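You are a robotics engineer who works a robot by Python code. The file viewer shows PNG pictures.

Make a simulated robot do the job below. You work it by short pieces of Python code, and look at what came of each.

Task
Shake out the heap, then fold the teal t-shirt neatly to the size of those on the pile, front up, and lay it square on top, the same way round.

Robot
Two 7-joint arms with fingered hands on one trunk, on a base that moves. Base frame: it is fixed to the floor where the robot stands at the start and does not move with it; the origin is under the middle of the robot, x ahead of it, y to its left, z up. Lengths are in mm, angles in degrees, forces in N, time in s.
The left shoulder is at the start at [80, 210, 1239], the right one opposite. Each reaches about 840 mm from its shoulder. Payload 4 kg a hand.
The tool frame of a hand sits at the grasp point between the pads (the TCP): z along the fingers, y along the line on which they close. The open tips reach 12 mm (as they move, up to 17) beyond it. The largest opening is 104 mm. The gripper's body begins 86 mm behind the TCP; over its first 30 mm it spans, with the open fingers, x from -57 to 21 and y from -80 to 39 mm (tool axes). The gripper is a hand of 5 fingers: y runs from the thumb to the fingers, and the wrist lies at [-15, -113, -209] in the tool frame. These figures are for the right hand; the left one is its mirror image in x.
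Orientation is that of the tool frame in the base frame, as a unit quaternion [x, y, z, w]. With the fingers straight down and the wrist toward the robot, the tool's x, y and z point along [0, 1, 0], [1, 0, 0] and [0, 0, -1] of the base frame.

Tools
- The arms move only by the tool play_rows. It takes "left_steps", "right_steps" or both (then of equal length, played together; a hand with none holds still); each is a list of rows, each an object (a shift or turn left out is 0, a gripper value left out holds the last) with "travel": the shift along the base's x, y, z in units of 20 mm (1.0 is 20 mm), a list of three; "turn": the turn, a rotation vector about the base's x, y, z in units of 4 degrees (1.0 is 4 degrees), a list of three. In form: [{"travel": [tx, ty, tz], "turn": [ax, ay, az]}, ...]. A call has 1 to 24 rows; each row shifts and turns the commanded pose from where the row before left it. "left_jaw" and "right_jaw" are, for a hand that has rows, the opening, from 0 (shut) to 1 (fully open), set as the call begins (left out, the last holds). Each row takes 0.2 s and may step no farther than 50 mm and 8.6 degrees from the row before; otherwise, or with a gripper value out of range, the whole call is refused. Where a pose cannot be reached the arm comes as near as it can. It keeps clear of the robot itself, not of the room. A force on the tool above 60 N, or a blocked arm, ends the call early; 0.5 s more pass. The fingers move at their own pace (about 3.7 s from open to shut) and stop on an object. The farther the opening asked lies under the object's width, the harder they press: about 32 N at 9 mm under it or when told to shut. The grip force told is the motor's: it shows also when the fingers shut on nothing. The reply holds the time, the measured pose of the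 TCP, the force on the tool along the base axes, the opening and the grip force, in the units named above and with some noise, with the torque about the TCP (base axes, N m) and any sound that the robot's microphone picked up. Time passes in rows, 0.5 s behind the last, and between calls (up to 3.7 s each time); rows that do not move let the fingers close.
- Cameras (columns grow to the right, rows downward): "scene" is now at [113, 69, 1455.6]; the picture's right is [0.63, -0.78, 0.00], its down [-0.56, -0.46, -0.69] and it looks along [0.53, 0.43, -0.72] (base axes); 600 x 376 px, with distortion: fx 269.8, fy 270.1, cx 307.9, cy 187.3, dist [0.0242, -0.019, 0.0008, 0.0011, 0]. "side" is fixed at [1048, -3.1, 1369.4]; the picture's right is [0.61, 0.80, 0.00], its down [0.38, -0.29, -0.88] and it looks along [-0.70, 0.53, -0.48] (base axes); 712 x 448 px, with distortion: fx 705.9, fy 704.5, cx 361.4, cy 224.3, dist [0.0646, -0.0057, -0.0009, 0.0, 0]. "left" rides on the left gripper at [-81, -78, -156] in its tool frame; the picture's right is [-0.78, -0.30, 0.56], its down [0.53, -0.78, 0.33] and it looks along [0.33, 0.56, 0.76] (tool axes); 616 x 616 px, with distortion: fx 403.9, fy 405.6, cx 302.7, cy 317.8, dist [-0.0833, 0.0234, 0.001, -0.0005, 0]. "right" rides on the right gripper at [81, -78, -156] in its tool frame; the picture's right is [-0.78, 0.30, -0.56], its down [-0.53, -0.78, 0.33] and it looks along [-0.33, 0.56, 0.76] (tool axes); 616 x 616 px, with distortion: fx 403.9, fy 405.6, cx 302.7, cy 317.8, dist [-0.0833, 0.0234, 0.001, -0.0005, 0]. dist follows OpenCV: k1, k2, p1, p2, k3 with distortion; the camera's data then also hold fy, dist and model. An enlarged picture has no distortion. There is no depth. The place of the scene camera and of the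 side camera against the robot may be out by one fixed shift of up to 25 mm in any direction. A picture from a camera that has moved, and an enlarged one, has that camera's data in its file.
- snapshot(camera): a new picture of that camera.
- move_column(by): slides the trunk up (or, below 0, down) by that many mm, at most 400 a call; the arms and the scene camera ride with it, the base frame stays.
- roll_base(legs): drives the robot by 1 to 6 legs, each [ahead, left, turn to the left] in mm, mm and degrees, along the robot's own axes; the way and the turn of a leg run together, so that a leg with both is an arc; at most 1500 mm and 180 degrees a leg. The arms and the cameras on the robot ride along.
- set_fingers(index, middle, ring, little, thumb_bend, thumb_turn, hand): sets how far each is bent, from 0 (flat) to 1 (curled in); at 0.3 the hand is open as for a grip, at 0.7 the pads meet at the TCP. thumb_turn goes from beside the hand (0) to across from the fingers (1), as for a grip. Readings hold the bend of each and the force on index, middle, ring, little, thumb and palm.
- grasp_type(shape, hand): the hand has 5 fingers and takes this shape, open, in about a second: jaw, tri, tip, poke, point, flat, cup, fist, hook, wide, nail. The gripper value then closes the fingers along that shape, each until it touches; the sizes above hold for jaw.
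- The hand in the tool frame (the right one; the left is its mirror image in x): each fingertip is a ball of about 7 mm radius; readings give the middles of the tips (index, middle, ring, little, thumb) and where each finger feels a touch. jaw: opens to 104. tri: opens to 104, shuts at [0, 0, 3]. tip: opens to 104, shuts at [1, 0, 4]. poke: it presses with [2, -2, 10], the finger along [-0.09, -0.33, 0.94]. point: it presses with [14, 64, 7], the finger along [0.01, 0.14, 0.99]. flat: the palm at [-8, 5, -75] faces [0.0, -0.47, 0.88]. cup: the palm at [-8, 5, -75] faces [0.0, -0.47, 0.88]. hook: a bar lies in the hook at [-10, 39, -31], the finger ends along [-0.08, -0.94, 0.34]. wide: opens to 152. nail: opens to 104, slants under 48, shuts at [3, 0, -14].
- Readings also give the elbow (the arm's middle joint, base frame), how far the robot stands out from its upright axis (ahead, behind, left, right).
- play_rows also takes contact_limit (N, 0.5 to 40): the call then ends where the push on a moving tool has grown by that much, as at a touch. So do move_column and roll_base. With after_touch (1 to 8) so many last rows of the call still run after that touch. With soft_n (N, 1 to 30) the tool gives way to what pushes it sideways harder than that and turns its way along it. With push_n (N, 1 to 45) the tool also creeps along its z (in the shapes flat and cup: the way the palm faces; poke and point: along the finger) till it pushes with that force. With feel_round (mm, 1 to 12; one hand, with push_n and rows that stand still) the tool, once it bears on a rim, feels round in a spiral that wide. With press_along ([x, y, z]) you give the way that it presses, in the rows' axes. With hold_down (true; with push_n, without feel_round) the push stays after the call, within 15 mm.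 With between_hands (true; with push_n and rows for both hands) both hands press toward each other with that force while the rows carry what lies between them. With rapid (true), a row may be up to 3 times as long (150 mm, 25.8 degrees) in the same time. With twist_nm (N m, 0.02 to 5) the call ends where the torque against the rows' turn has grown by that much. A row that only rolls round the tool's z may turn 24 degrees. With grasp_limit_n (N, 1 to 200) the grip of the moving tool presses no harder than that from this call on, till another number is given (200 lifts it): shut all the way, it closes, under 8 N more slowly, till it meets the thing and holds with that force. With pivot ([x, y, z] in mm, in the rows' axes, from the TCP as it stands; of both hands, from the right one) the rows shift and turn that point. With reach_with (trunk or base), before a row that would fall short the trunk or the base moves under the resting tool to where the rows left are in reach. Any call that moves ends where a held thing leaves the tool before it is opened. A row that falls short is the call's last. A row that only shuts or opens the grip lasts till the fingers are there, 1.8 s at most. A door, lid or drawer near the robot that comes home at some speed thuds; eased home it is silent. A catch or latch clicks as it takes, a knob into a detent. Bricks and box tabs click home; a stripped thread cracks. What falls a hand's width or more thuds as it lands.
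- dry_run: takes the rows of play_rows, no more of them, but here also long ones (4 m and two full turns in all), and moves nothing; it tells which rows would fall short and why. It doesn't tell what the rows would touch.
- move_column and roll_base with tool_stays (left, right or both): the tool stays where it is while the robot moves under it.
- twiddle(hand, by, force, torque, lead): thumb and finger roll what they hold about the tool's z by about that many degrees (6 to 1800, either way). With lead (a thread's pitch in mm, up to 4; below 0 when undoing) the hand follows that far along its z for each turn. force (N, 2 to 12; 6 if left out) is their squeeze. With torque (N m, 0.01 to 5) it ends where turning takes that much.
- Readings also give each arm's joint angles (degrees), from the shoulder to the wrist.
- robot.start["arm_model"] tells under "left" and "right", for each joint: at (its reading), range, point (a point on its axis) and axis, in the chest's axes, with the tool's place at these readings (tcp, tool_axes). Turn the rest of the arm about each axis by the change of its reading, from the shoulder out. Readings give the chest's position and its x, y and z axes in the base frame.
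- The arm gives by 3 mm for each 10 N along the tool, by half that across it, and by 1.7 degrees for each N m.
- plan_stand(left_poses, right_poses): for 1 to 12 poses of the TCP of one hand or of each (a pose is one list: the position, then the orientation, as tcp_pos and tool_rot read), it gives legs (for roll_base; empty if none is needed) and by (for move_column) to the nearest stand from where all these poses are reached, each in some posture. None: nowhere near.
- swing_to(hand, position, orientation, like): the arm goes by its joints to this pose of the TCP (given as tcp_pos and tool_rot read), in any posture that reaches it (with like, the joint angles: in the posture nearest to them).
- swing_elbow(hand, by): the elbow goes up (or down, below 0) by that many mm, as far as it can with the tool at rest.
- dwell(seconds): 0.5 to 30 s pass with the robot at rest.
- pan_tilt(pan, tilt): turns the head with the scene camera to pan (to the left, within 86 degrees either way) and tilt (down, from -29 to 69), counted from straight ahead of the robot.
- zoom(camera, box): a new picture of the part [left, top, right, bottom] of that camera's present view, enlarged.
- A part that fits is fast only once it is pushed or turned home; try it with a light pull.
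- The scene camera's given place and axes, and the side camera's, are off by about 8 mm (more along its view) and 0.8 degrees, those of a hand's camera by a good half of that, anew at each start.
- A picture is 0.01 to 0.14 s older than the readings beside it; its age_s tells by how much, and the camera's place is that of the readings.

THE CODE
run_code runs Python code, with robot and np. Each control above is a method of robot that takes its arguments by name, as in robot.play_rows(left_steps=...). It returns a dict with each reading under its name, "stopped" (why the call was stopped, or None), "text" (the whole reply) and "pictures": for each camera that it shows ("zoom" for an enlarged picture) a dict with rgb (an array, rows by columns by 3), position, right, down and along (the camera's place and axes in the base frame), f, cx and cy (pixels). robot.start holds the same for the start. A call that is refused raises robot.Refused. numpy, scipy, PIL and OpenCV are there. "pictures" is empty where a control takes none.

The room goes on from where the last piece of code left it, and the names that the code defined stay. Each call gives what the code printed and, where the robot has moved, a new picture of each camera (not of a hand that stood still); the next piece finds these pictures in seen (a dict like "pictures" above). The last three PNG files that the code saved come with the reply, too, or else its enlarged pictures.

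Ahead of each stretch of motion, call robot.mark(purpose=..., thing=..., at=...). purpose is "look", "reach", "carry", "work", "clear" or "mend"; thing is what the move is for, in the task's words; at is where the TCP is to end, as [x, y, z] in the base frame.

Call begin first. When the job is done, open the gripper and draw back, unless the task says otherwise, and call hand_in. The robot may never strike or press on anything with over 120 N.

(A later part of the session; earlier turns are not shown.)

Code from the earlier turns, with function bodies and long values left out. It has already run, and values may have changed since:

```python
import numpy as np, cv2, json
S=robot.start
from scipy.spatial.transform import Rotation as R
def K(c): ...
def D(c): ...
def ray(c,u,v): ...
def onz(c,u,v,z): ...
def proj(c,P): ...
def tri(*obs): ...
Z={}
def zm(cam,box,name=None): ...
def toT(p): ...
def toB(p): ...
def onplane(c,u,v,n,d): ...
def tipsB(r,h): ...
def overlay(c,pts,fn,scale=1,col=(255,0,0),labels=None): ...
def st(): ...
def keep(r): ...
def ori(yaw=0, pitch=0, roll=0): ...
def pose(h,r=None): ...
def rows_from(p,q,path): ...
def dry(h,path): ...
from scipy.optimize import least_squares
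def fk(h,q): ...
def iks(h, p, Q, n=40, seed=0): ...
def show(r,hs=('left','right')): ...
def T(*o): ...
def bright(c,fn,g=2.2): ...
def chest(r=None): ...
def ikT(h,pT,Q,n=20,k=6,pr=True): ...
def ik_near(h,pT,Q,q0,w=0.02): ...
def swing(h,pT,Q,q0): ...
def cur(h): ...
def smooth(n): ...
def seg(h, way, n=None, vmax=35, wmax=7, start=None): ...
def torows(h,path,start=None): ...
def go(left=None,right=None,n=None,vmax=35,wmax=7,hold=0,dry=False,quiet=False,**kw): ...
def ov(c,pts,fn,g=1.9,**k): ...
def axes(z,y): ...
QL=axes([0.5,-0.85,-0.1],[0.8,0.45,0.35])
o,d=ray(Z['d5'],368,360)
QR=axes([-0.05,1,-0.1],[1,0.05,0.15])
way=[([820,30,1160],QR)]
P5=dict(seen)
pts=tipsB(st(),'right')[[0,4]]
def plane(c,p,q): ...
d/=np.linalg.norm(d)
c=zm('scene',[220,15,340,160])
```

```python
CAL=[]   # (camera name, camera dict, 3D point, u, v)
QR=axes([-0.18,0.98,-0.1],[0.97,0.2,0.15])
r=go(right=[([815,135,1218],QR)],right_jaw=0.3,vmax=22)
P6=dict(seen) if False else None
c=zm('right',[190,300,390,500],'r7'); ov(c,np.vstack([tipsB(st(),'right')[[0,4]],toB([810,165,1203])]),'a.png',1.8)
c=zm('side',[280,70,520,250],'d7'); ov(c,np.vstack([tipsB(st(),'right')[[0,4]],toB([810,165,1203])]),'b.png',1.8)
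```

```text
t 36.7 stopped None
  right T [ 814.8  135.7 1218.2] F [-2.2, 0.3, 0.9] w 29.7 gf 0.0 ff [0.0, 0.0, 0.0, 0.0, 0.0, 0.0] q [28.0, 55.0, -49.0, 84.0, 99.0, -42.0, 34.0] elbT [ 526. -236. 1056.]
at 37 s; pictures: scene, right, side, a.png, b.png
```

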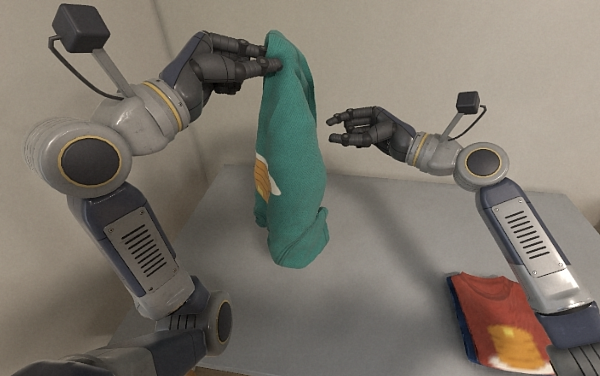

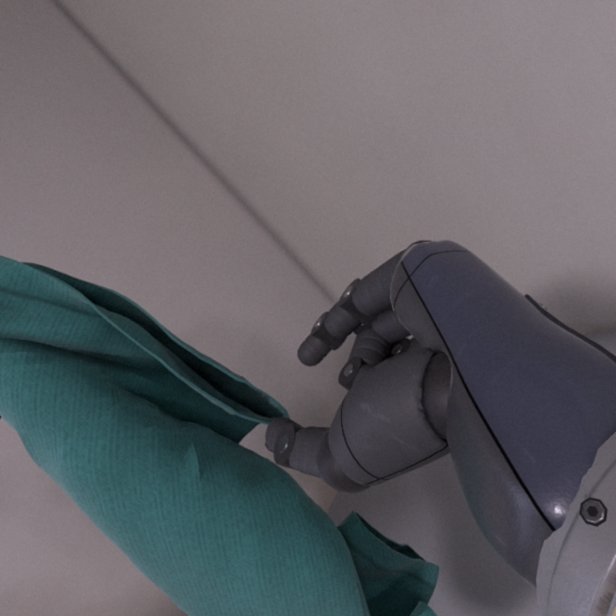

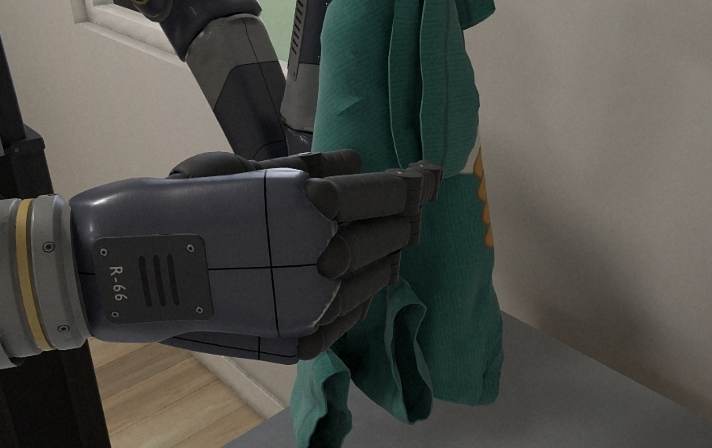

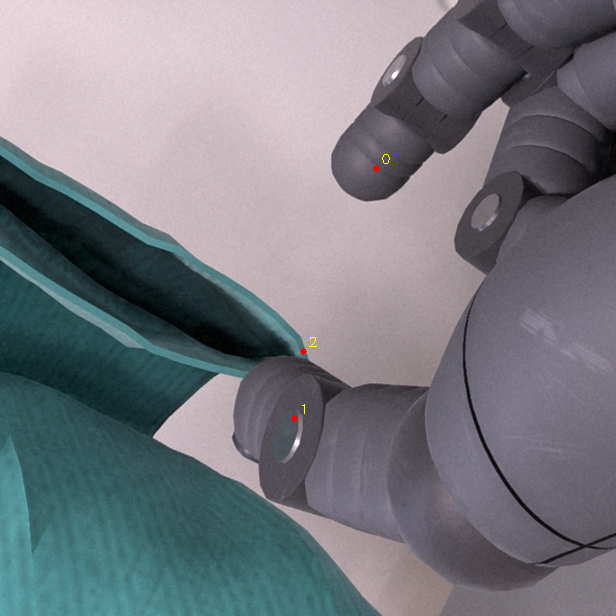

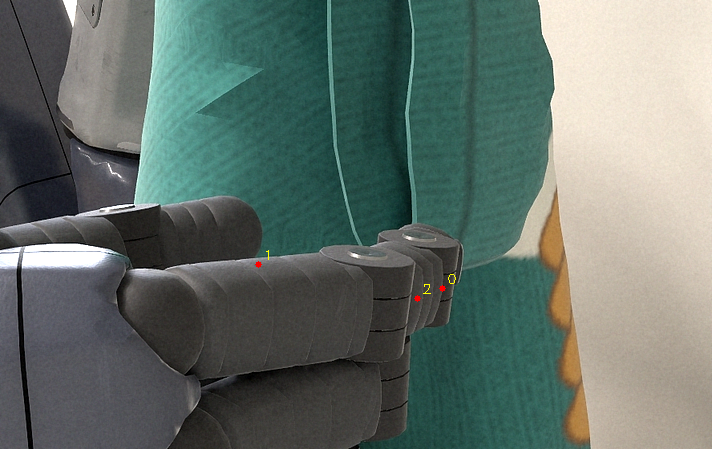

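```python
CAL.append(('side',Z['d7'],tipsB(st(),'right')[4],233,228))
r=go(right=[([806,183,1213],QR)],vmax=12)
r=keep(robot.play_rows(right_steps=[{'travel':[0,0,0]}]*7,right_jaw=0.0)); show(r,('right',))
bright(zm('right',[190,300,390,500]),'a.png',1.8)
```

```text
t 38.4 stopped None
  right T [ 806.1  183.6 1212.7] F [-4.7, -0.5, 1.7] w 29.7 gf 0.0 ff [0.0, 0.0, 0.1, 0.0, 0.0, 0.0] q [23.0, 55.0, -52.0, 84.0, 94.0, -35.0, 38.0] elbT [ 537. -220. 1058.]
t 41.8 stopped None
  right T [ 805.8  183.  1213.1] F [-4.7, 0.0, 1.5] w 0.0 gf 31.6 ff [0.0, 0.0, 0.0, 0.0, 0.0, 0.0] q [23.0, 55.0, -52.0, 85.0, 94.0, -35.0, 38.0] elbT [ 537. -221. 1058.]
at 43 s; pictures: scene, right, side, a.png
```

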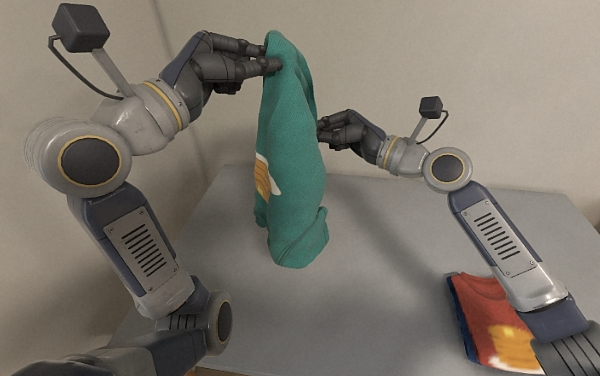

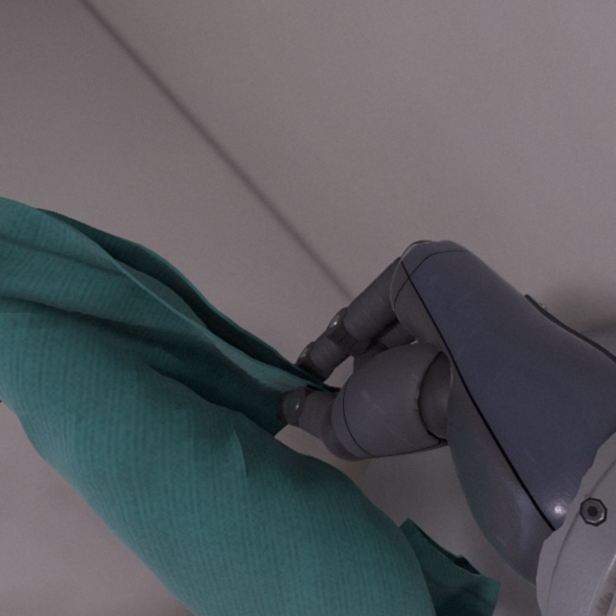

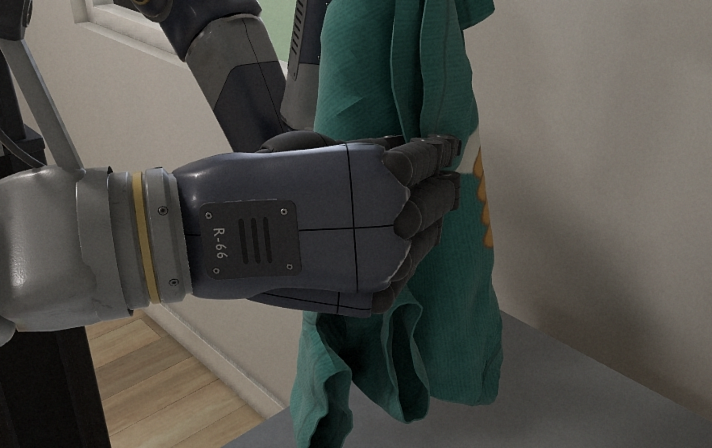

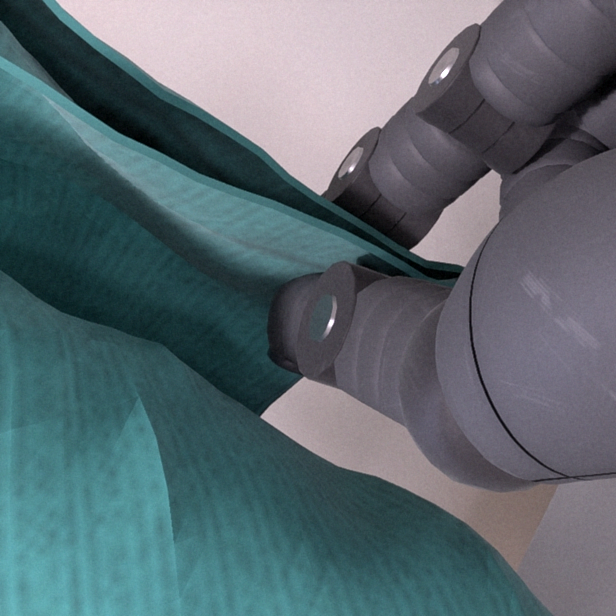

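```python
QR2=axes([0.35,0.8,-0.45],[0.9,-0.2,0.35])
wl=[([745,235,1320],QL)]; wr=[([800,90,1290],axes([0.1,0.95,-0.25],[0.95,0,0.25])),([745,10,1352],QR2)]
go(left=wl,right=wr,dry=True)
robot.mark(purpose='work',thing='shake out the teal t-shirt',at=toB([745,10,1352]).tolist())
r=go(left=wl,right=wr,vmax=25,hold=2)
```

```text
['every row is in reach']
t 50.5 stopped None
  left T [ 744.3  230.  1321. ] F [0.0, -11.9, -1.6] w 0.0 gf 31.8 ff [0.0, 0.0, 0.0, 0.0, 0.0, 0.0] q [4.0, 40.0, 12.0, 126.0, 41.0, -75.0, 53.0] elbT [498. 315. 996.]
  right T [ 744.2   12.7 1350. ] F [-2.0, 7.3, 0.7] w 0.0 gf 31.5 ff [0.0, 0.0, 0.1, 0.0, 0.0, 0.0] q [51.0, 83.0, -44.0, 115.0, 66.0, -62.0, 83.0] elbT [ 499. -351. 1188.]
at 51 s; pictures: scene, right, left, side
```

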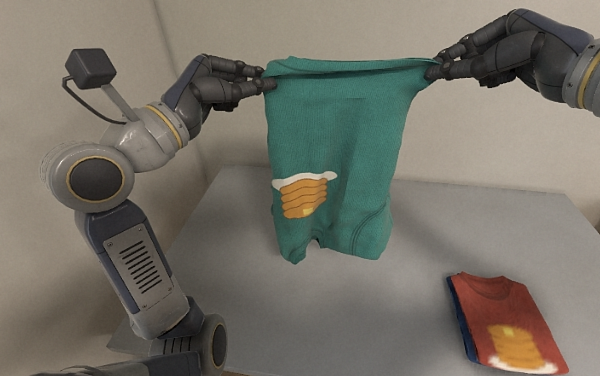

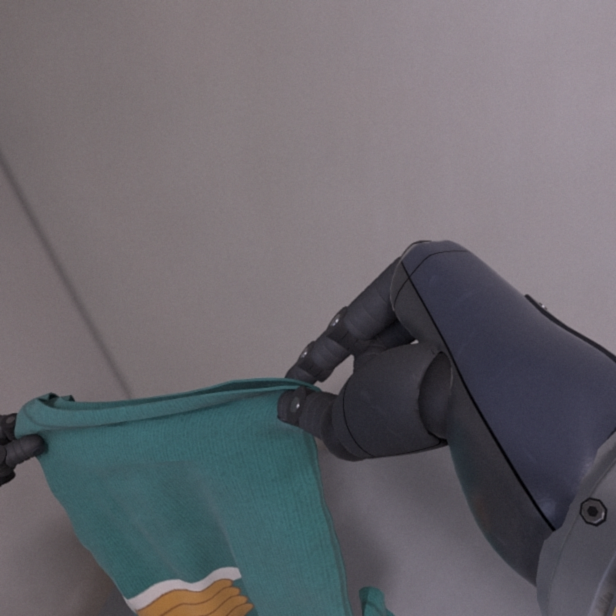

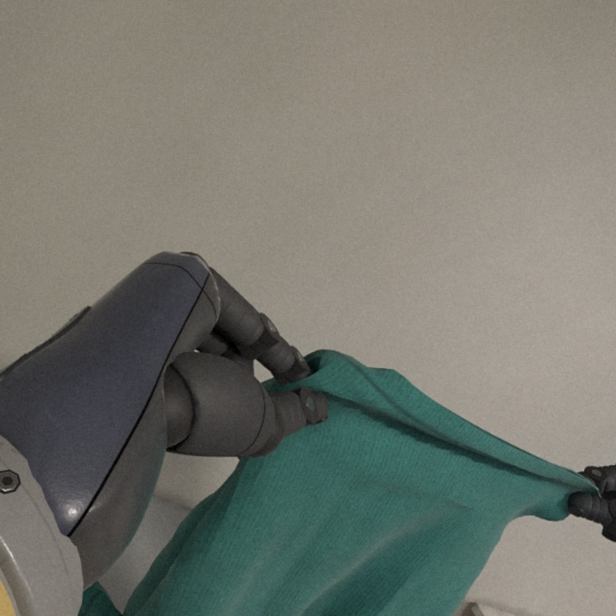

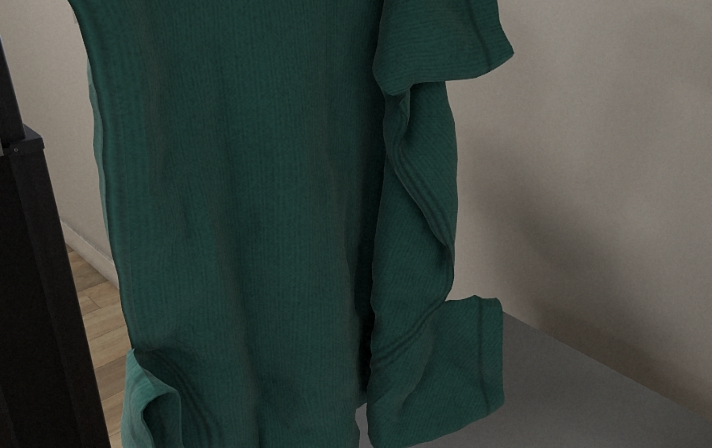

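```python
P6=dict(seen)
bright(zm('scene',[240,30,460,280]),'a.png',1.3); bright(zm('side',[330,0,560,200],'d8'),'b.png',2.3); bright(zm('right',[0,370,130,500],'r8'),'c.png',1.6)
o,d=ray(P6['side'],513,54)
for t in (400,450,500,550): print(toT(o+t*d).round())
```

```text
[ 819.  221. 1269.]
[ 791.  260. 1256.]
[ 763.  299. 1244.]
[ 734.  339. 1231.]
at 54 s; pictures: a.png, b.png, c.png
```

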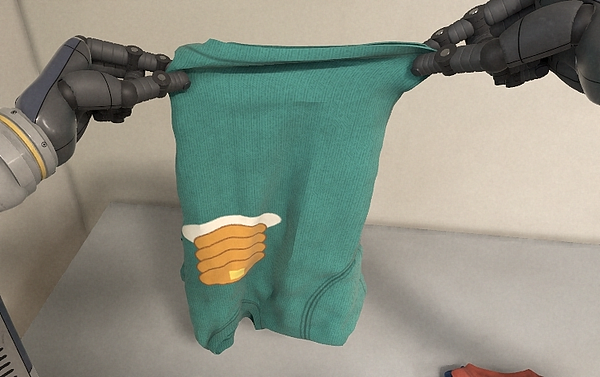

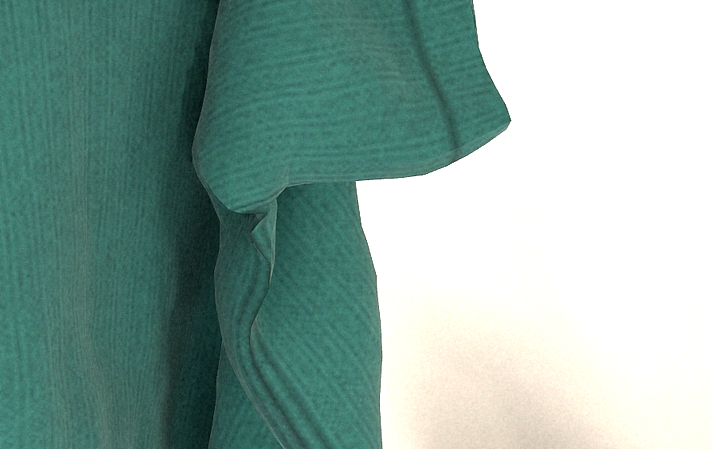

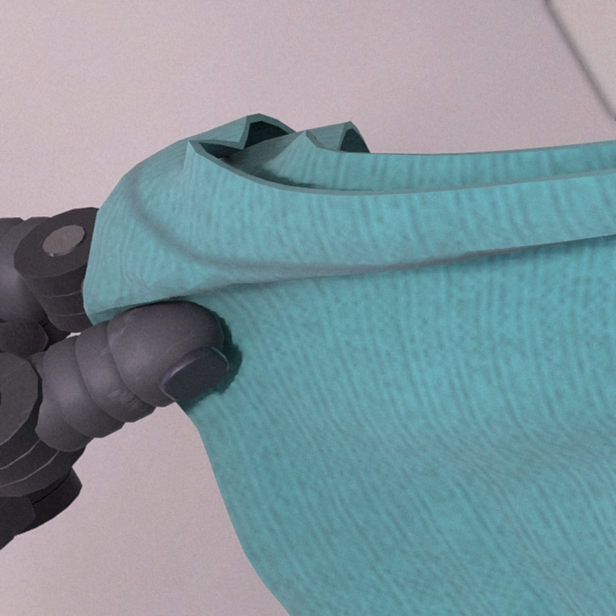

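```python
def rz(a): return R.from_euler('z',a,degrees=True)
for a,p in [(-70,[680,170,1340]),(-90,[660,150,1340]),(-105,[640,130,1340])]:
    Q=rz(a)*QL; print(a); ikT('left',p,Q,n=10,k=2); go(left=[(p,Q)],dry=True)
```

```text
-70
left 21 [14.0, 59.0, -2.0, 81.0, 110.0, -94.0, 31.0] [ 561.  365. 1066.]
left 18 [26.0, 61.0, -20.0, 81.0, -58.0, 85.0, -154.0] [ 547.  421. 1076.]
['every row is in reach']
-90
left 12 [19.0, 67.0, -25.0, 68.0, -45.0, 96.0, -160.0] [ 576.  399. 1107.]
left 10 [36.0, 114.0, -113.0, 68.0, 39.0, 93.0, 150.0] [ 531.  479. 1369.]
['every row is in reach']
-105
left 11 [27.0, 104.0, -98.0, 60.0, 24.0, 99.0, 161.0] [ 572.  456. 1313.]
left 10 [9.0, 70.0, -23.0, 60.0, -42.0, 105.0, -161.0] [ 595.  356. 1121.]
['every row is in reach']
at 54 s; pictures: scene, side
```

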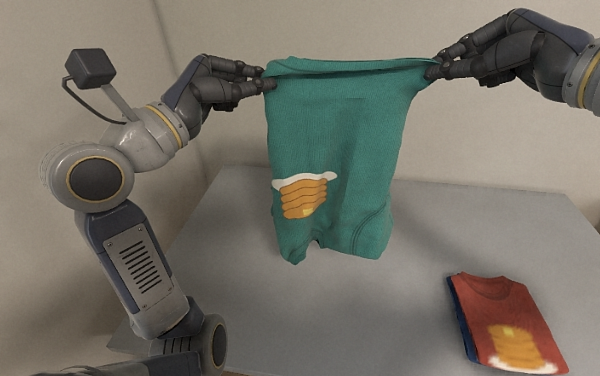

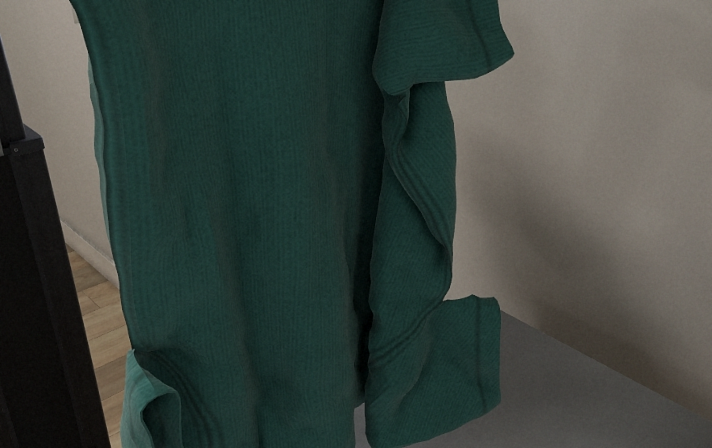

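```python
robot.mark(purpose='work',thing='turn the teal t-shirt round, back toward me',at=toB([680,180,1310]).tolist())
r=go(right=[([745,45,1335],QR2)],right_jaw=0.3,n=5)
QL3=rz(-80)*QL; QR3=axes([-0.25,0.97,-0.05],[0.97,0.25,0.1])
wl=[([720,220,1315],rz(-20)*QL),([680,180,1310],QL3)]; wr=[([745,-30,1345],QR2),([750,-50,1230],QR3)]
go(left=wl,right=wr,dry=True)
r=go(left=wl,right=wr,vmax=25,hold=4)
```

```text
t 55.0 stopped None
  right T [ 745.9   42.4 1336.1] F [-1.0, -0.7, 1.5] w 33.5 gf 0.1 ff [0.0, 0.0, 0.0, 0.1, 0.0, 0.1] q [46.0, 82.0, -47.0, 116.0, 58.0, -62.0, 89.0] elbT [ 517. -336. 1184.]
['every row is in reach']
t 59.9 stopped None
  left T [ 679.5  180.2 1310.1] F [0.0, -0.9, 0.0] w 0.0 gf 32.2 ff [0.0, 0.1, 0.1, 0.0, 0.0, 0.0] q [9.0, 59.0, 3.0, 72.0, 111.0, -106.0, 26.0] elbT [ 565.  345. 1066.]
  right T [ 750.3  -50.2 1230.3] F [-3.5, -0.2, 2.5] w 33.5 gf 0.1 ff [0.0, 0.1, 0.0, 0.0, 0.1, 0.0] q [52.0, 50.0, -41.0, 88.0, 115.0, -71.0, 29.0] elbT [ 450. -293. 1036.]
at 60 s; pictures: scene, right, left, side
```

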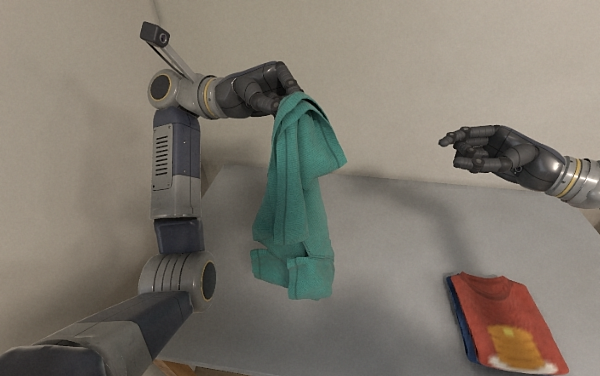

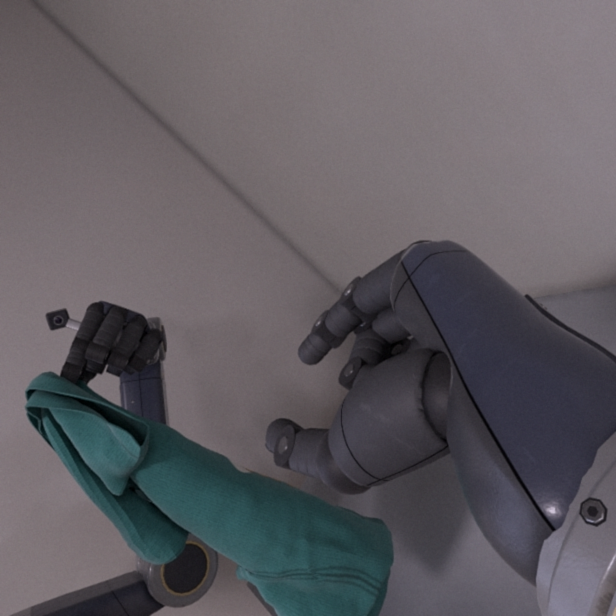

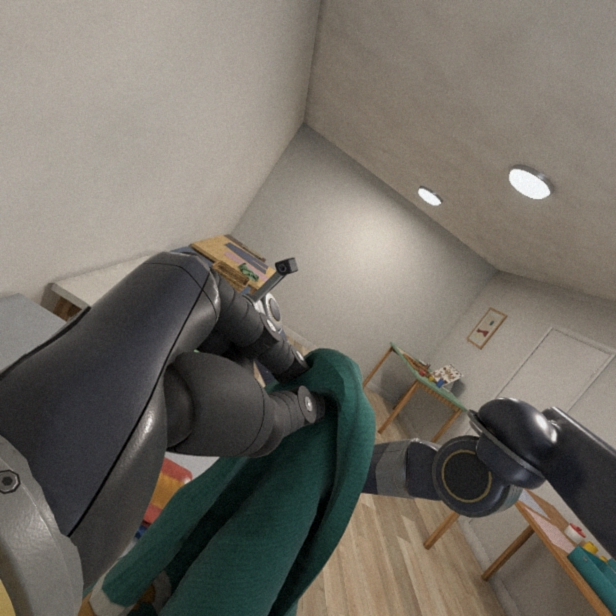

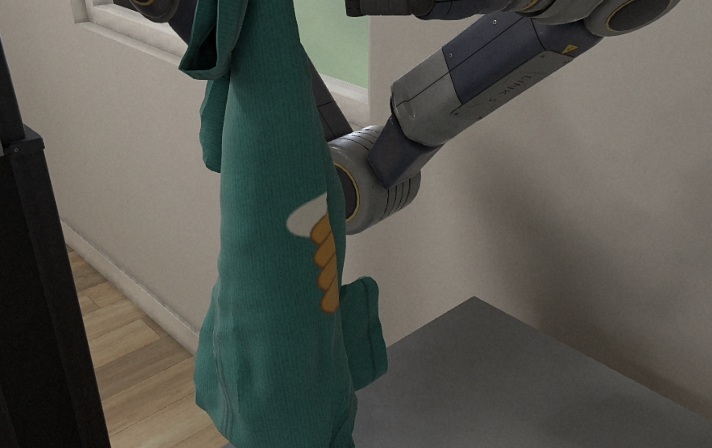

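```python
P7=dict(seen)
bright(zm('scene',[240,80,370,260],'s9'),'a.png',1.3); bright(zm('side',[140,0,300,130],'d9'),'b.png',2.3); bright(zm('right',[20,370,200,550],'r9'),'c.png',2.0)
```

```text
at 63 s; pictures: a.png, b.png, c.png
```

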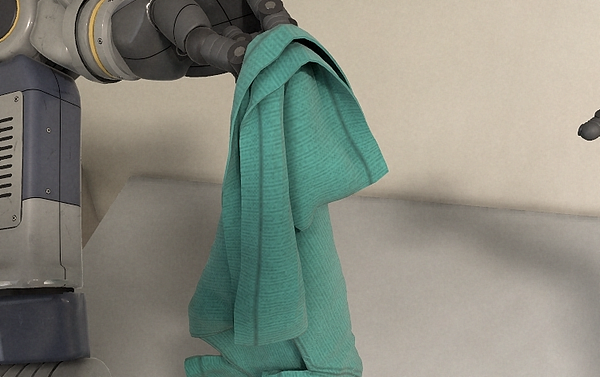

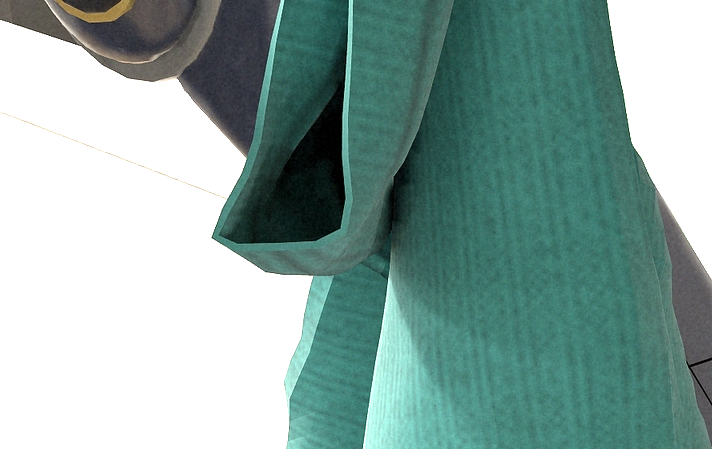

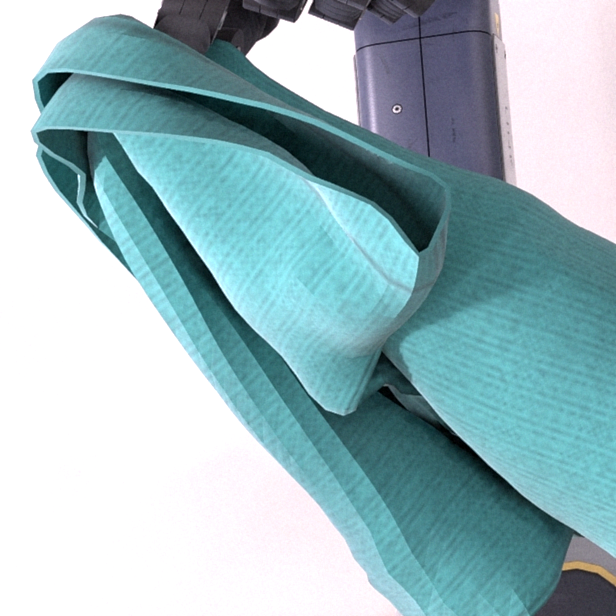

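```python
print('crease',T((Z['r9'],420,252),(Z['d9'],213,238)),'with side offset',T((Z['r9'],420,252),(Z['d9'],213+22,238+25)))
print('bend',T((Z['r9'],445,188),(Z['d9'],338+22,230+25)))
print('scene check',proj(Z['s9'],tri((Z['r9'],420,252),(Z['d9'],235,263))[0]))
d=np.cross(plane(Z['r9'],(420,252),(385,340)),plane(Z['s9'],(388,171),(328,203)));d/=np.linalg.norm(d);print('seam dir',toT(d).round(2))
d=np.cross(plane(Z['r9'],(420,252),(310,172)),plane(Z['d9'],(213,238),(255,140)));d/=np.linalg.norm(d);print('hem near dir',toT(d).round(2))
print('left tips',toT(tipsB(st(),'left')[[0,4]]))
```

```text
crease ([682.2, 95.2, 1252.0], [3.6, 3.6]) with side offset ([682.3, 98.7, 1249.3], [1.6, 1.6])
bend ([695.9, 114.4, 1250.5], [1.5, 1.5])
scene check [[391.80013797 191.85600014]]
seam dir [-0.5   0.82 -0.3 ]
hem near dir [0.02 0.55 0.84]
left tips [[ 680.8464976   171.54744248 1313.78026145]
 [ 674.38812282  182.24511529 1308.09966364]]
at 63 s; pictures: none, as the robot has not moved
```

```python
QR4=axes([-0.45,0.87,-0.12],[0.85,0.41,-0.29]); zA=toT(QR4.as_matrix()[:,2]); GA=np.array([679,124,1256.])
go(right=[(GA-50*zA,QR4),(GA,QR4)],dry=True)
robot.mark(purpose='reach',thing='teal t-shirt, hem corner',at=toB(GA).tolist())
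r=go(right=[(GA-100*zA,QR4),(GA-45*zA,QR4)],right_jaw=0.38,vmax=22)
pts=np.vstack([tipsB(st(),'right')[[0,4]],tipsB(st(),'right')[[0,4]]+toB(45*zA),toB([682,98,1250])])
ov(zm('right',[200,300,400,500]),pts,'a.png',1.6); ov(zm('scene',[290,110,400,200],'s10'),pts,'b.png',1.3)
```

```text
['every row is in reach']
t 64.9 stopped None
  right T [ 698.9   85.3 1261.1] F [-3.1, 1.7, 3.1] w 40.0 gf 0.1 ff [0.0, 0.1, 0.1, 0.0, 0.0, 0.0] q [41.0, 68.0, -50.0, 95.0, 111.0, -68.0, 64.0] elbT [ 519. -303. 1114.]
at 65 s; pictures: scene, right, side, a.png, b.png
```

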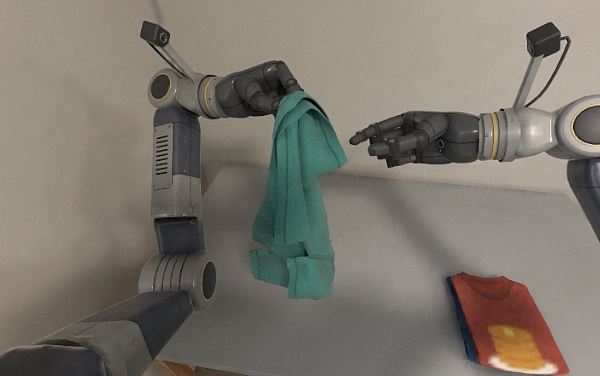

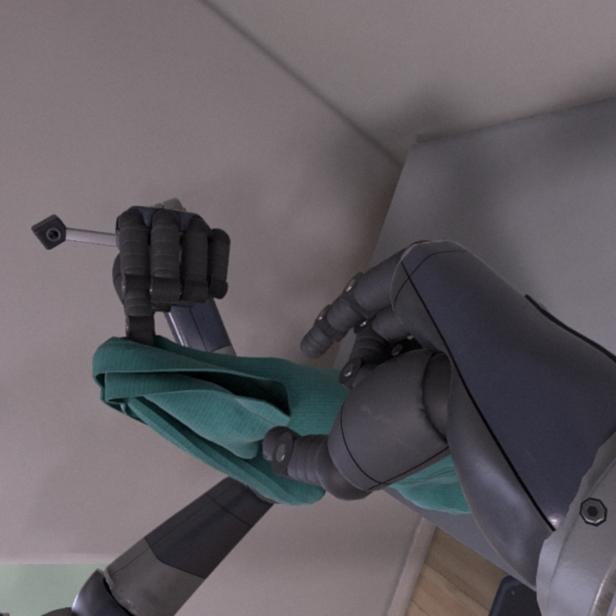

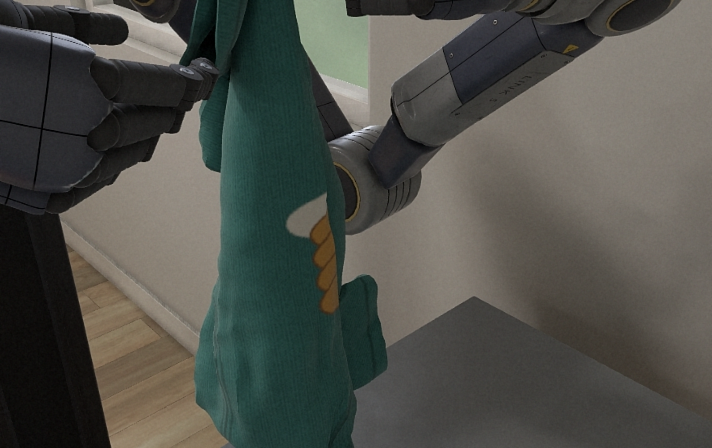

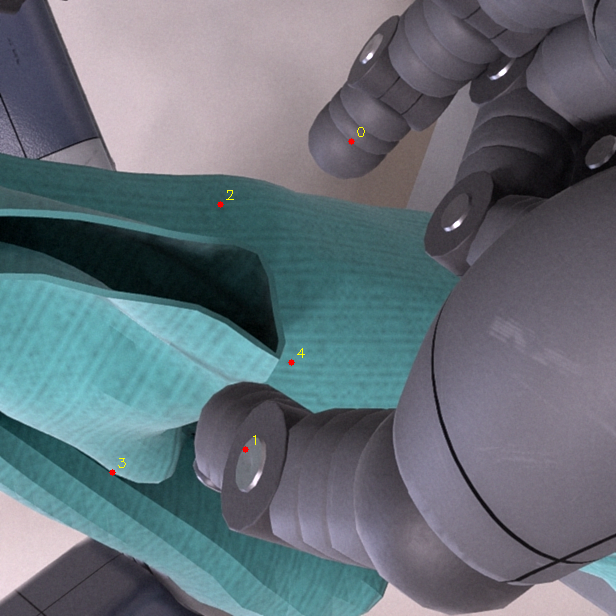

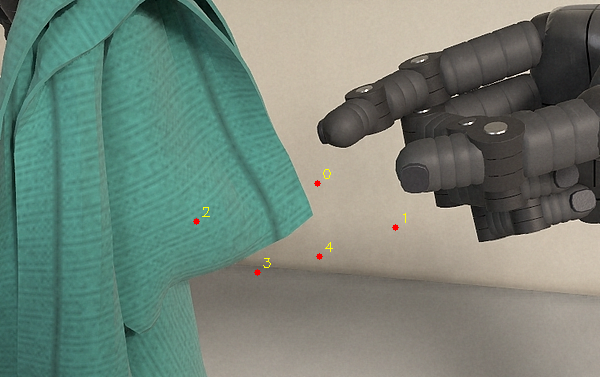

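```python
tp=tipsB(st(),'right'); CAL+= [('scene',Z['s10'],tp[0],339,126),('scene',Z['s10'],tp[4],419,165)]
GA=np.array([680,128,1253.])
r=go(right=[(GA,QR4)],vmax=12)
r=keep(robot.play_rows(right_steps=[{'travel':[0,0,0]}]*8,right_jaw=0.0)); show(r,('right',))
bright(zm('right',[190,300,390,500]),'a.png',1.6); bright(zm('scene',[260,90,390,200]),'b.png',1.3)
```

```text
t 66.4 stopped None
  right T [ 680.1  127.9 1253.5] F [-3.5, 2.8, 3.0] w 40.0 gf 0.0 ff [0.0, 0.0, 0.1, 0.0, 0.0, 0.0] q [38.0, 68.0, -54.0, 101.0, 106.0, -61.0, 70.0] elbT [ 526. -294. 1114.]
t 70.7 stopped None
  right T [ 680.2  127.6 1253.4] F [-3.0, 2.5, 3.5] w 0.0 gf 32.4 ff [0.0, 0.1, 0.0, 0.0, 0.0, 0.0] q [38.0, 68.0, -54.0, 101.0, 106.0, -61.0, 70.0] elbT [ 526. -294. 1113.]
at 72 s; pictures: scene, right, side, a.png, b.png
```

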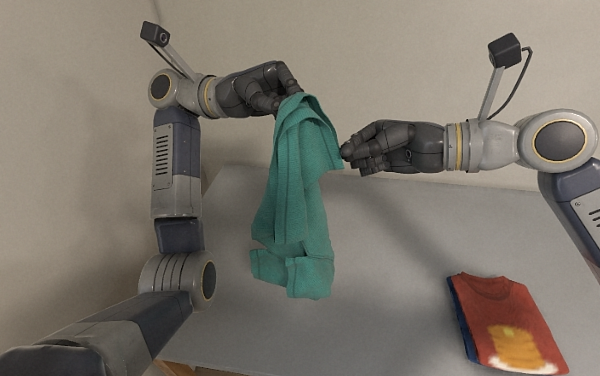

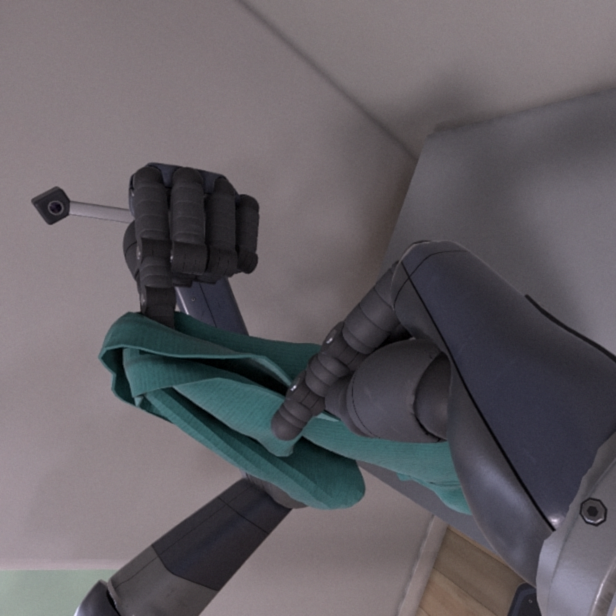

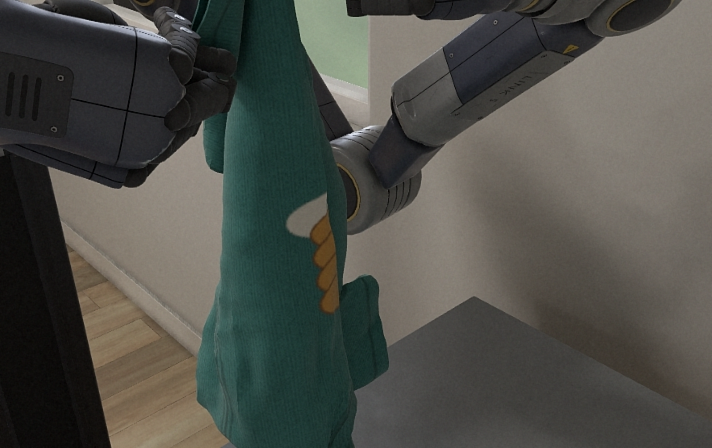

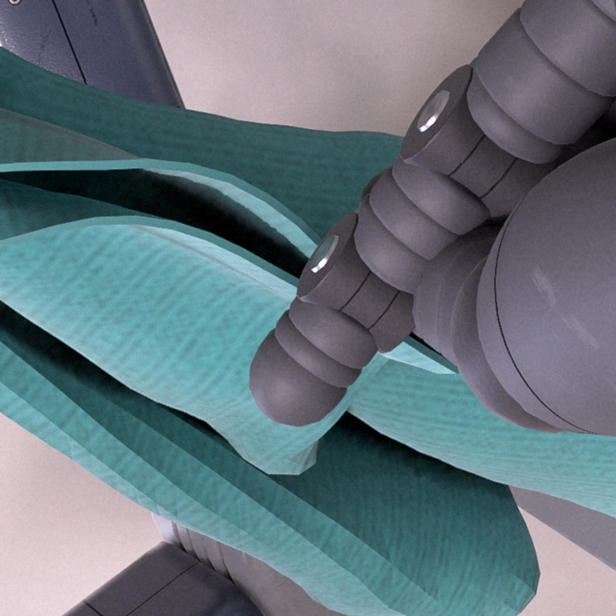

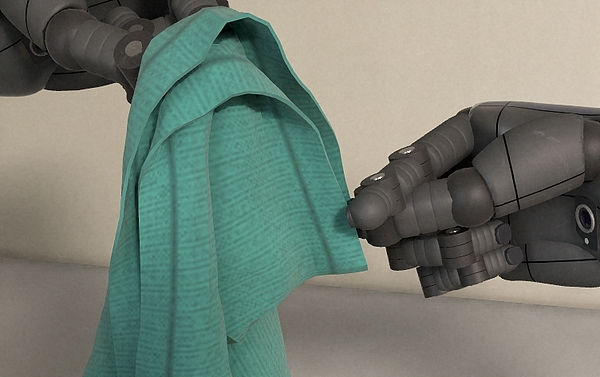

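```python
print(st()['right_fingertips'],st()['right_bend'],st()['left_fingertips'],st()['left_bend'])
robot.mark(purpose='mend',thing='teal t-shirt, hem corner',at=toB(GA-50*zA).tolist())
r=go(right=[(GA-55*zA,QR4)],right_jaw=0.45,n=6)
r=keep(robot.grasp_type(shape='tri',hand='right')); print(r['right_fingertips'],r['right_bend'],r['right_grip_width'])
bright(zm('scene',[260,90,420,200],'s11'),'b.png',1.3)
```

```text
[[6.7, -21.3, -8.7], [-8.2, 0.3, -58.4], [-24.8, -4.6, -65.8], [-36.9, -4.7, -69.3], [-4.6, 11.5, -4.1]] [0.79, 1.0, 1.0, 1.0, 0.78, 1.0] [[-1.2, 8.4, 4.2], [9.5, -3.1, -58.5], [25.2, -3.2, -65.0], [36.1, -5.0, -70.4], [-0.4, -3.3, 3.9]] [0.65, 1.0, 1.0, 1.0, 0.7, 1.0]
t 74.7 stopped None
  right T [ 705.    80.1 1259.4] F [-2.3, 2.6, 2.5] w 45.9 gf 0.0 ff [0.0, 0.0, 0.1, 0.1, 0.1, 0.0] q [41.0, 68.0, -50.0, 94.0, 111.0, -69.0, 63.0] elbT [ 519. -302. 1113.]
[[7.9, 57.2, 2.6], [-8.6, 56.4, 4.4], [-25.8, -6.5, -55.3], [-37.6, -8.9, -62.0], [0.2, -59.3, 0.8]] [0.32, 0.32, 0.95, 0.96, 0.35, 0.98] 93.7
at 77 s; pictures: scene, right, side, b.png
```

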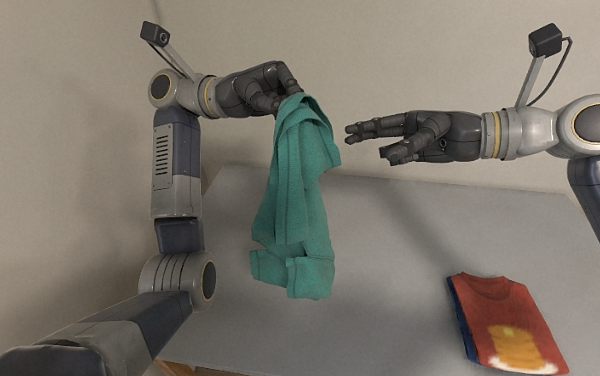

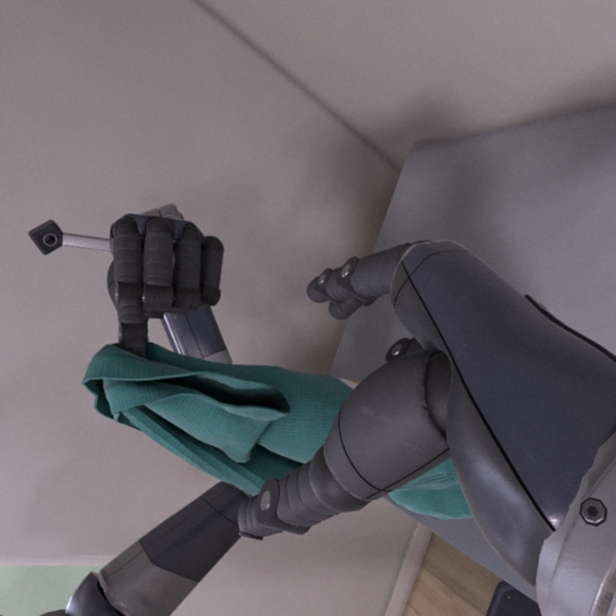

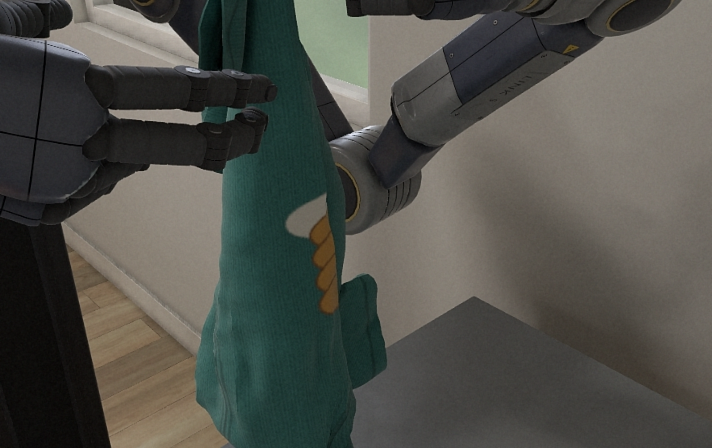

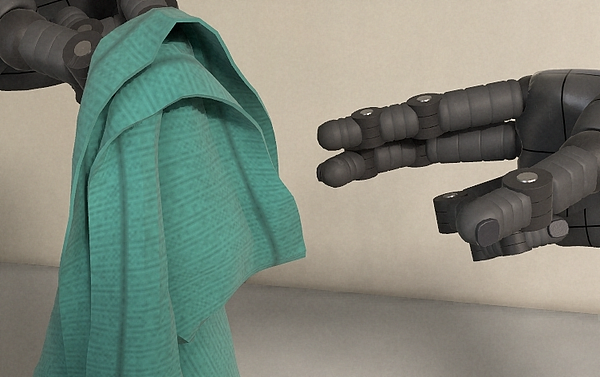

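```python
tp=tipsB(st(),'right'); CAL+= [('scene',Z['s11'],tp[0],335,134),('scene',Z['s11'],tp[1],336,171),('scene',Z['s11'],tp[4],482,222)]
tp=tipsB(S,'left'); CAL+=[('scene',Z['ft'],tp[0],435,158),('scene',Z['ft'],tp[4],212,291)]
def corr(c,x):
    M=np.array([c['right'],c['down'],c['along']],float).T
    M2=M@R.from_rotvec(np.radians(x[3:6])).as_matrix()
    d=dict(c); d['position']=np.array(c['position'],float)+M@x[:3]+(toB(x[6:9]) if len(x)>6 else 0); d['right'],d['down'],d['along']=M2.T; return d
XC={'scene':np.zeros(9),'side':np.zeros(9),'left':np.zeros(6),'right':np.zeros(6)}
def fitcam(name):
    n=len(XC[name]); sig=np.array([8,8,10,.7,.7,.7,14,14,14]) if n==9 else np.array([3,3,4,.4,.4,.4])
    obs=[o for o in CAL if o[0]==name]
    def res(x):
        out=[]
        for _,c,P,u,v in obs:
            cc=corr(c,x); out+=list((proj(cc,P)[0]-[u,v])/c['f']*np.linalg.norm(P-cc['position']))
        return np.array(out)
    s=least_squares(lambda x:np.r_[res(x)/1.2,x/sig],XC[name]); XC[name]=s.x; print(name,s.x.round(2),res(s.x).round(1))
def C(c,name): return corr(c,XC[name])
fitcam('scene')
bright(zm('right',[170,340,330,500],'r11'),'a.png',1.6)
print(T((C(Z['s11'],'scene'),305,256),(seen['right'],290,413)))
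```

```text
scene [  4.25   0.79   3.79  -0.33  -0.44  -0.19 -10.75   6.49 -12.33] [ 0.3  0.1  0.5 -0.2 -0.8  0.6 -0.2  0.5  0.4 -0.6 -0.9 -0.5  0.7 -0. ]
([685.8, 115.8, 1234.0], [0.8, 0.8])
at 79 s; pictures: a.png
```

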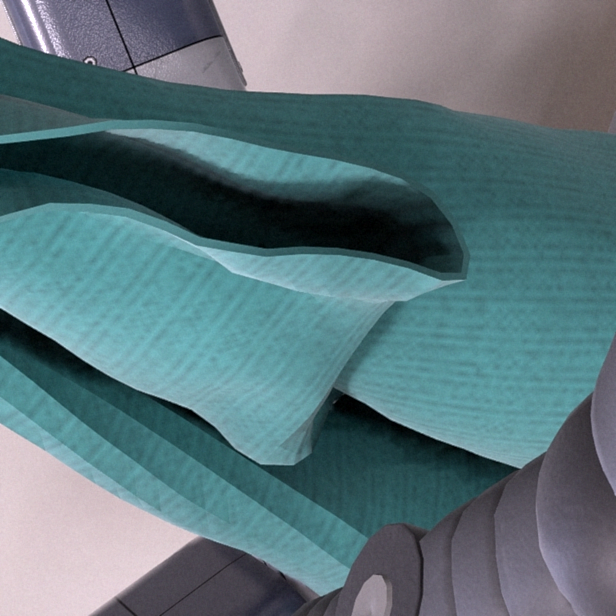

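```python
GA=np.array([679,136,1246.])
robot.mark(purpose='mend',thing='teal t-shirt, hem corner',at=toB(GA).tolist())
r=go(right=[(GA-45*zA,QR4)],right_jaw=0.33,n=8,hold=4,quiet=True)
r=go(right=[(GA,QR4)],vmax=12)
bright(zm('scene',[260,90,420,200]),'c.png',1.3)
r=keep(robot.play_rows(right_steps=[{'travel':[0,0,0]}]*8,right_jaw=0.0,grasp_limit_n=18)); show(r,('right',)); print(r['right_fingertips'])
bright(zm('right',[190,300,390,500]),'a.png',1.6); bright(zm('scene',[260,90,420,200]),'b.png',1.3)
```

```text
t 83.1 stopped None
  right T [ 679.6  136.1 1245.2] F [-2.7, 2.2, 2.6] w 32.9 gf 0.0 ff [0.1, 0.0, 0.0, 0.0, 0.0, 0.0] q [37.0, 66.0, -55.0, 101.0, 104.0, -60.0, 71.0] elbT [ 528. -289. 1109.]
t 86.5 stopped None
  right T [ 678.9  135.8 1245.7] F [-2.3, 2.4, 2.9] w 0.0 gf 17.8 ff [0.0, 0.0, 0.0, 0.0, 0.0, 0.1] q [37.0, 66.0, -55.0, 101.0, 104.0, -60.0, 71.0] elbT [ 528. -290. 1109.]
[[8.1, -0.8, 3.4], [-10.2, 3.2, 5.0], [-25.7, -4.6, -65.0], [-37.1, -5.9, -69.8], [-2.0, -9.0, 2.7]]
at 87 s; pictures: scene, right, side, c.png, a.png, b.png
```

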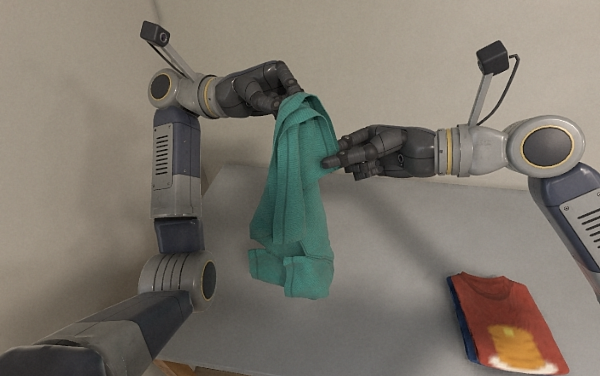

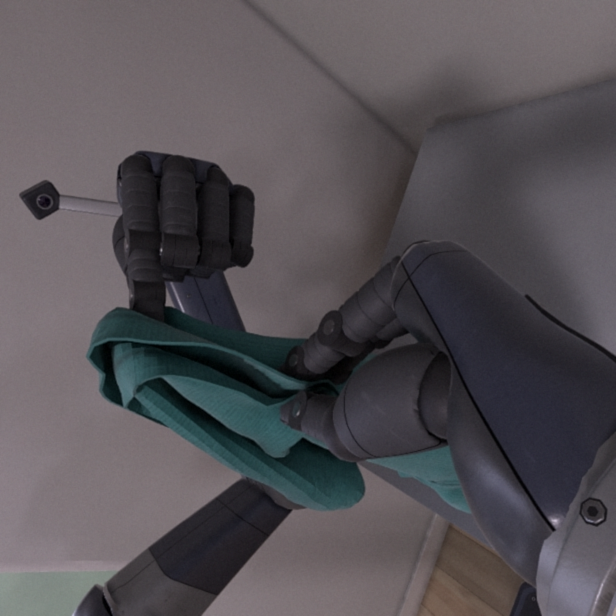

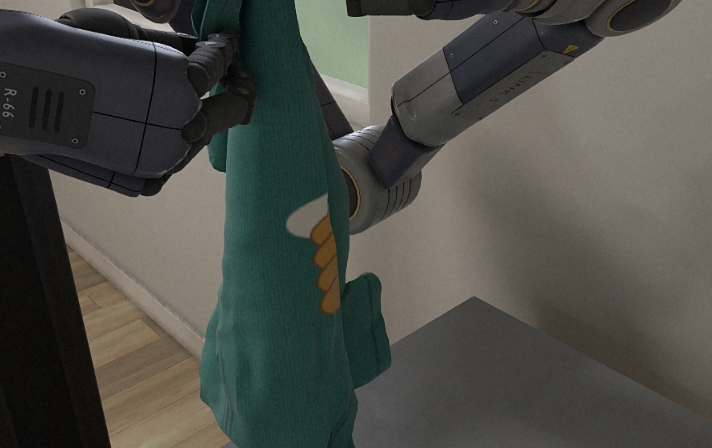

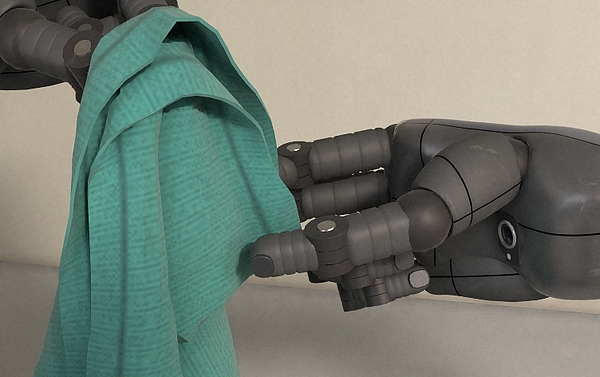

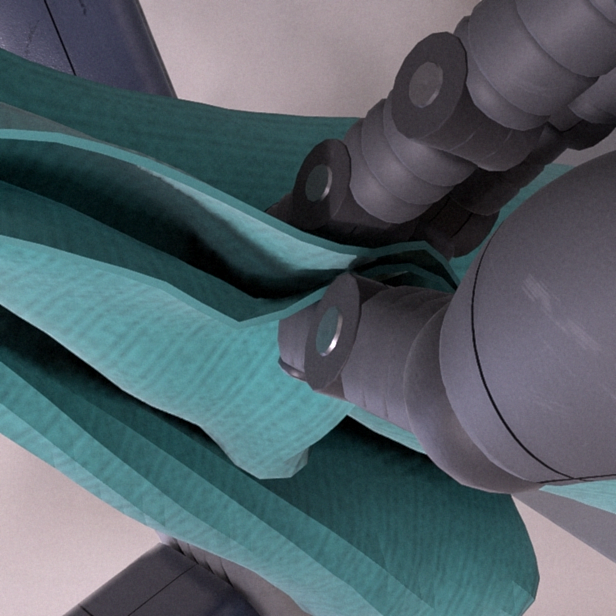

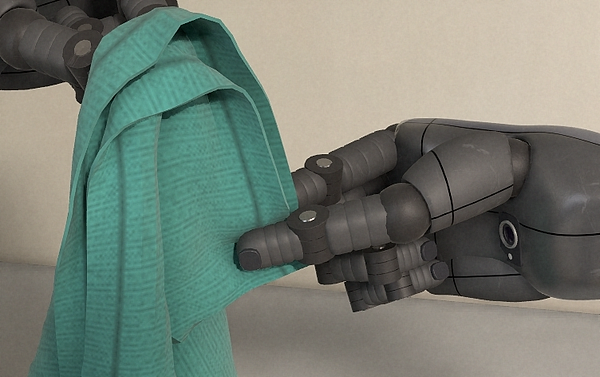

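```python
zl=toT(QL3.as_matrix()[:,2]); pl=cur('left')[0]
QL5=axes([0.15,-0.98,-0.1],[0.97,0.15,0.1]); QR5=axes([0.25,0.75,-0.6],[0.92,-0.05,0.3])
wl=[(pl-70*zl,QL3),([740,320,1230],rz(-30)*QL5),([720,330,1140],QL5)]
wr=[([675,105,1275],QR4),([710,90,1370],QR5)]
go(left=wl,right=wr,dry=True)
robot.mark(purpose='reach',thing='teal t-shirt, other hem corner',at=toB([720,330,1140]).tolist())
r=keep(robot.play_rows(left_steps=[{'travel':[0,0,0]}]*4,left_jaw=0.35))
r=go(left=wl,right=wr,vmax=25,hold=2)
r=keep(robot.grasp_type(shape='tri',hand='left'))
```

```text
['every row is in reach']
t 93.6 stopped None
  left T [ 718.9  330.6 1140.4] F [-1.1, -2.5, -0.3] w 39.7 gf 0.1 ff [0.0, 0.1, 0.0, 0.1, 0.0, 0.0] q [42.0, 22.0, -2.0, 102.0, 87.0, -86.0, 26.0] elbT [392. 371. 954.]
  right T [ 709.8   89.2 1370.5] F [-1.0, -0.6, 0.8] w 0.0 gf 17.8 ff [0.1, 0.0, 0.1, 0.0, 0.1, 0.0] q [43.0, 102.0, -46.0, 110.0, 74.0, -67.0, 89.0] elbT [ 530. -325. 1288.]
at 95 s; pictures: scene, right, left, side
```

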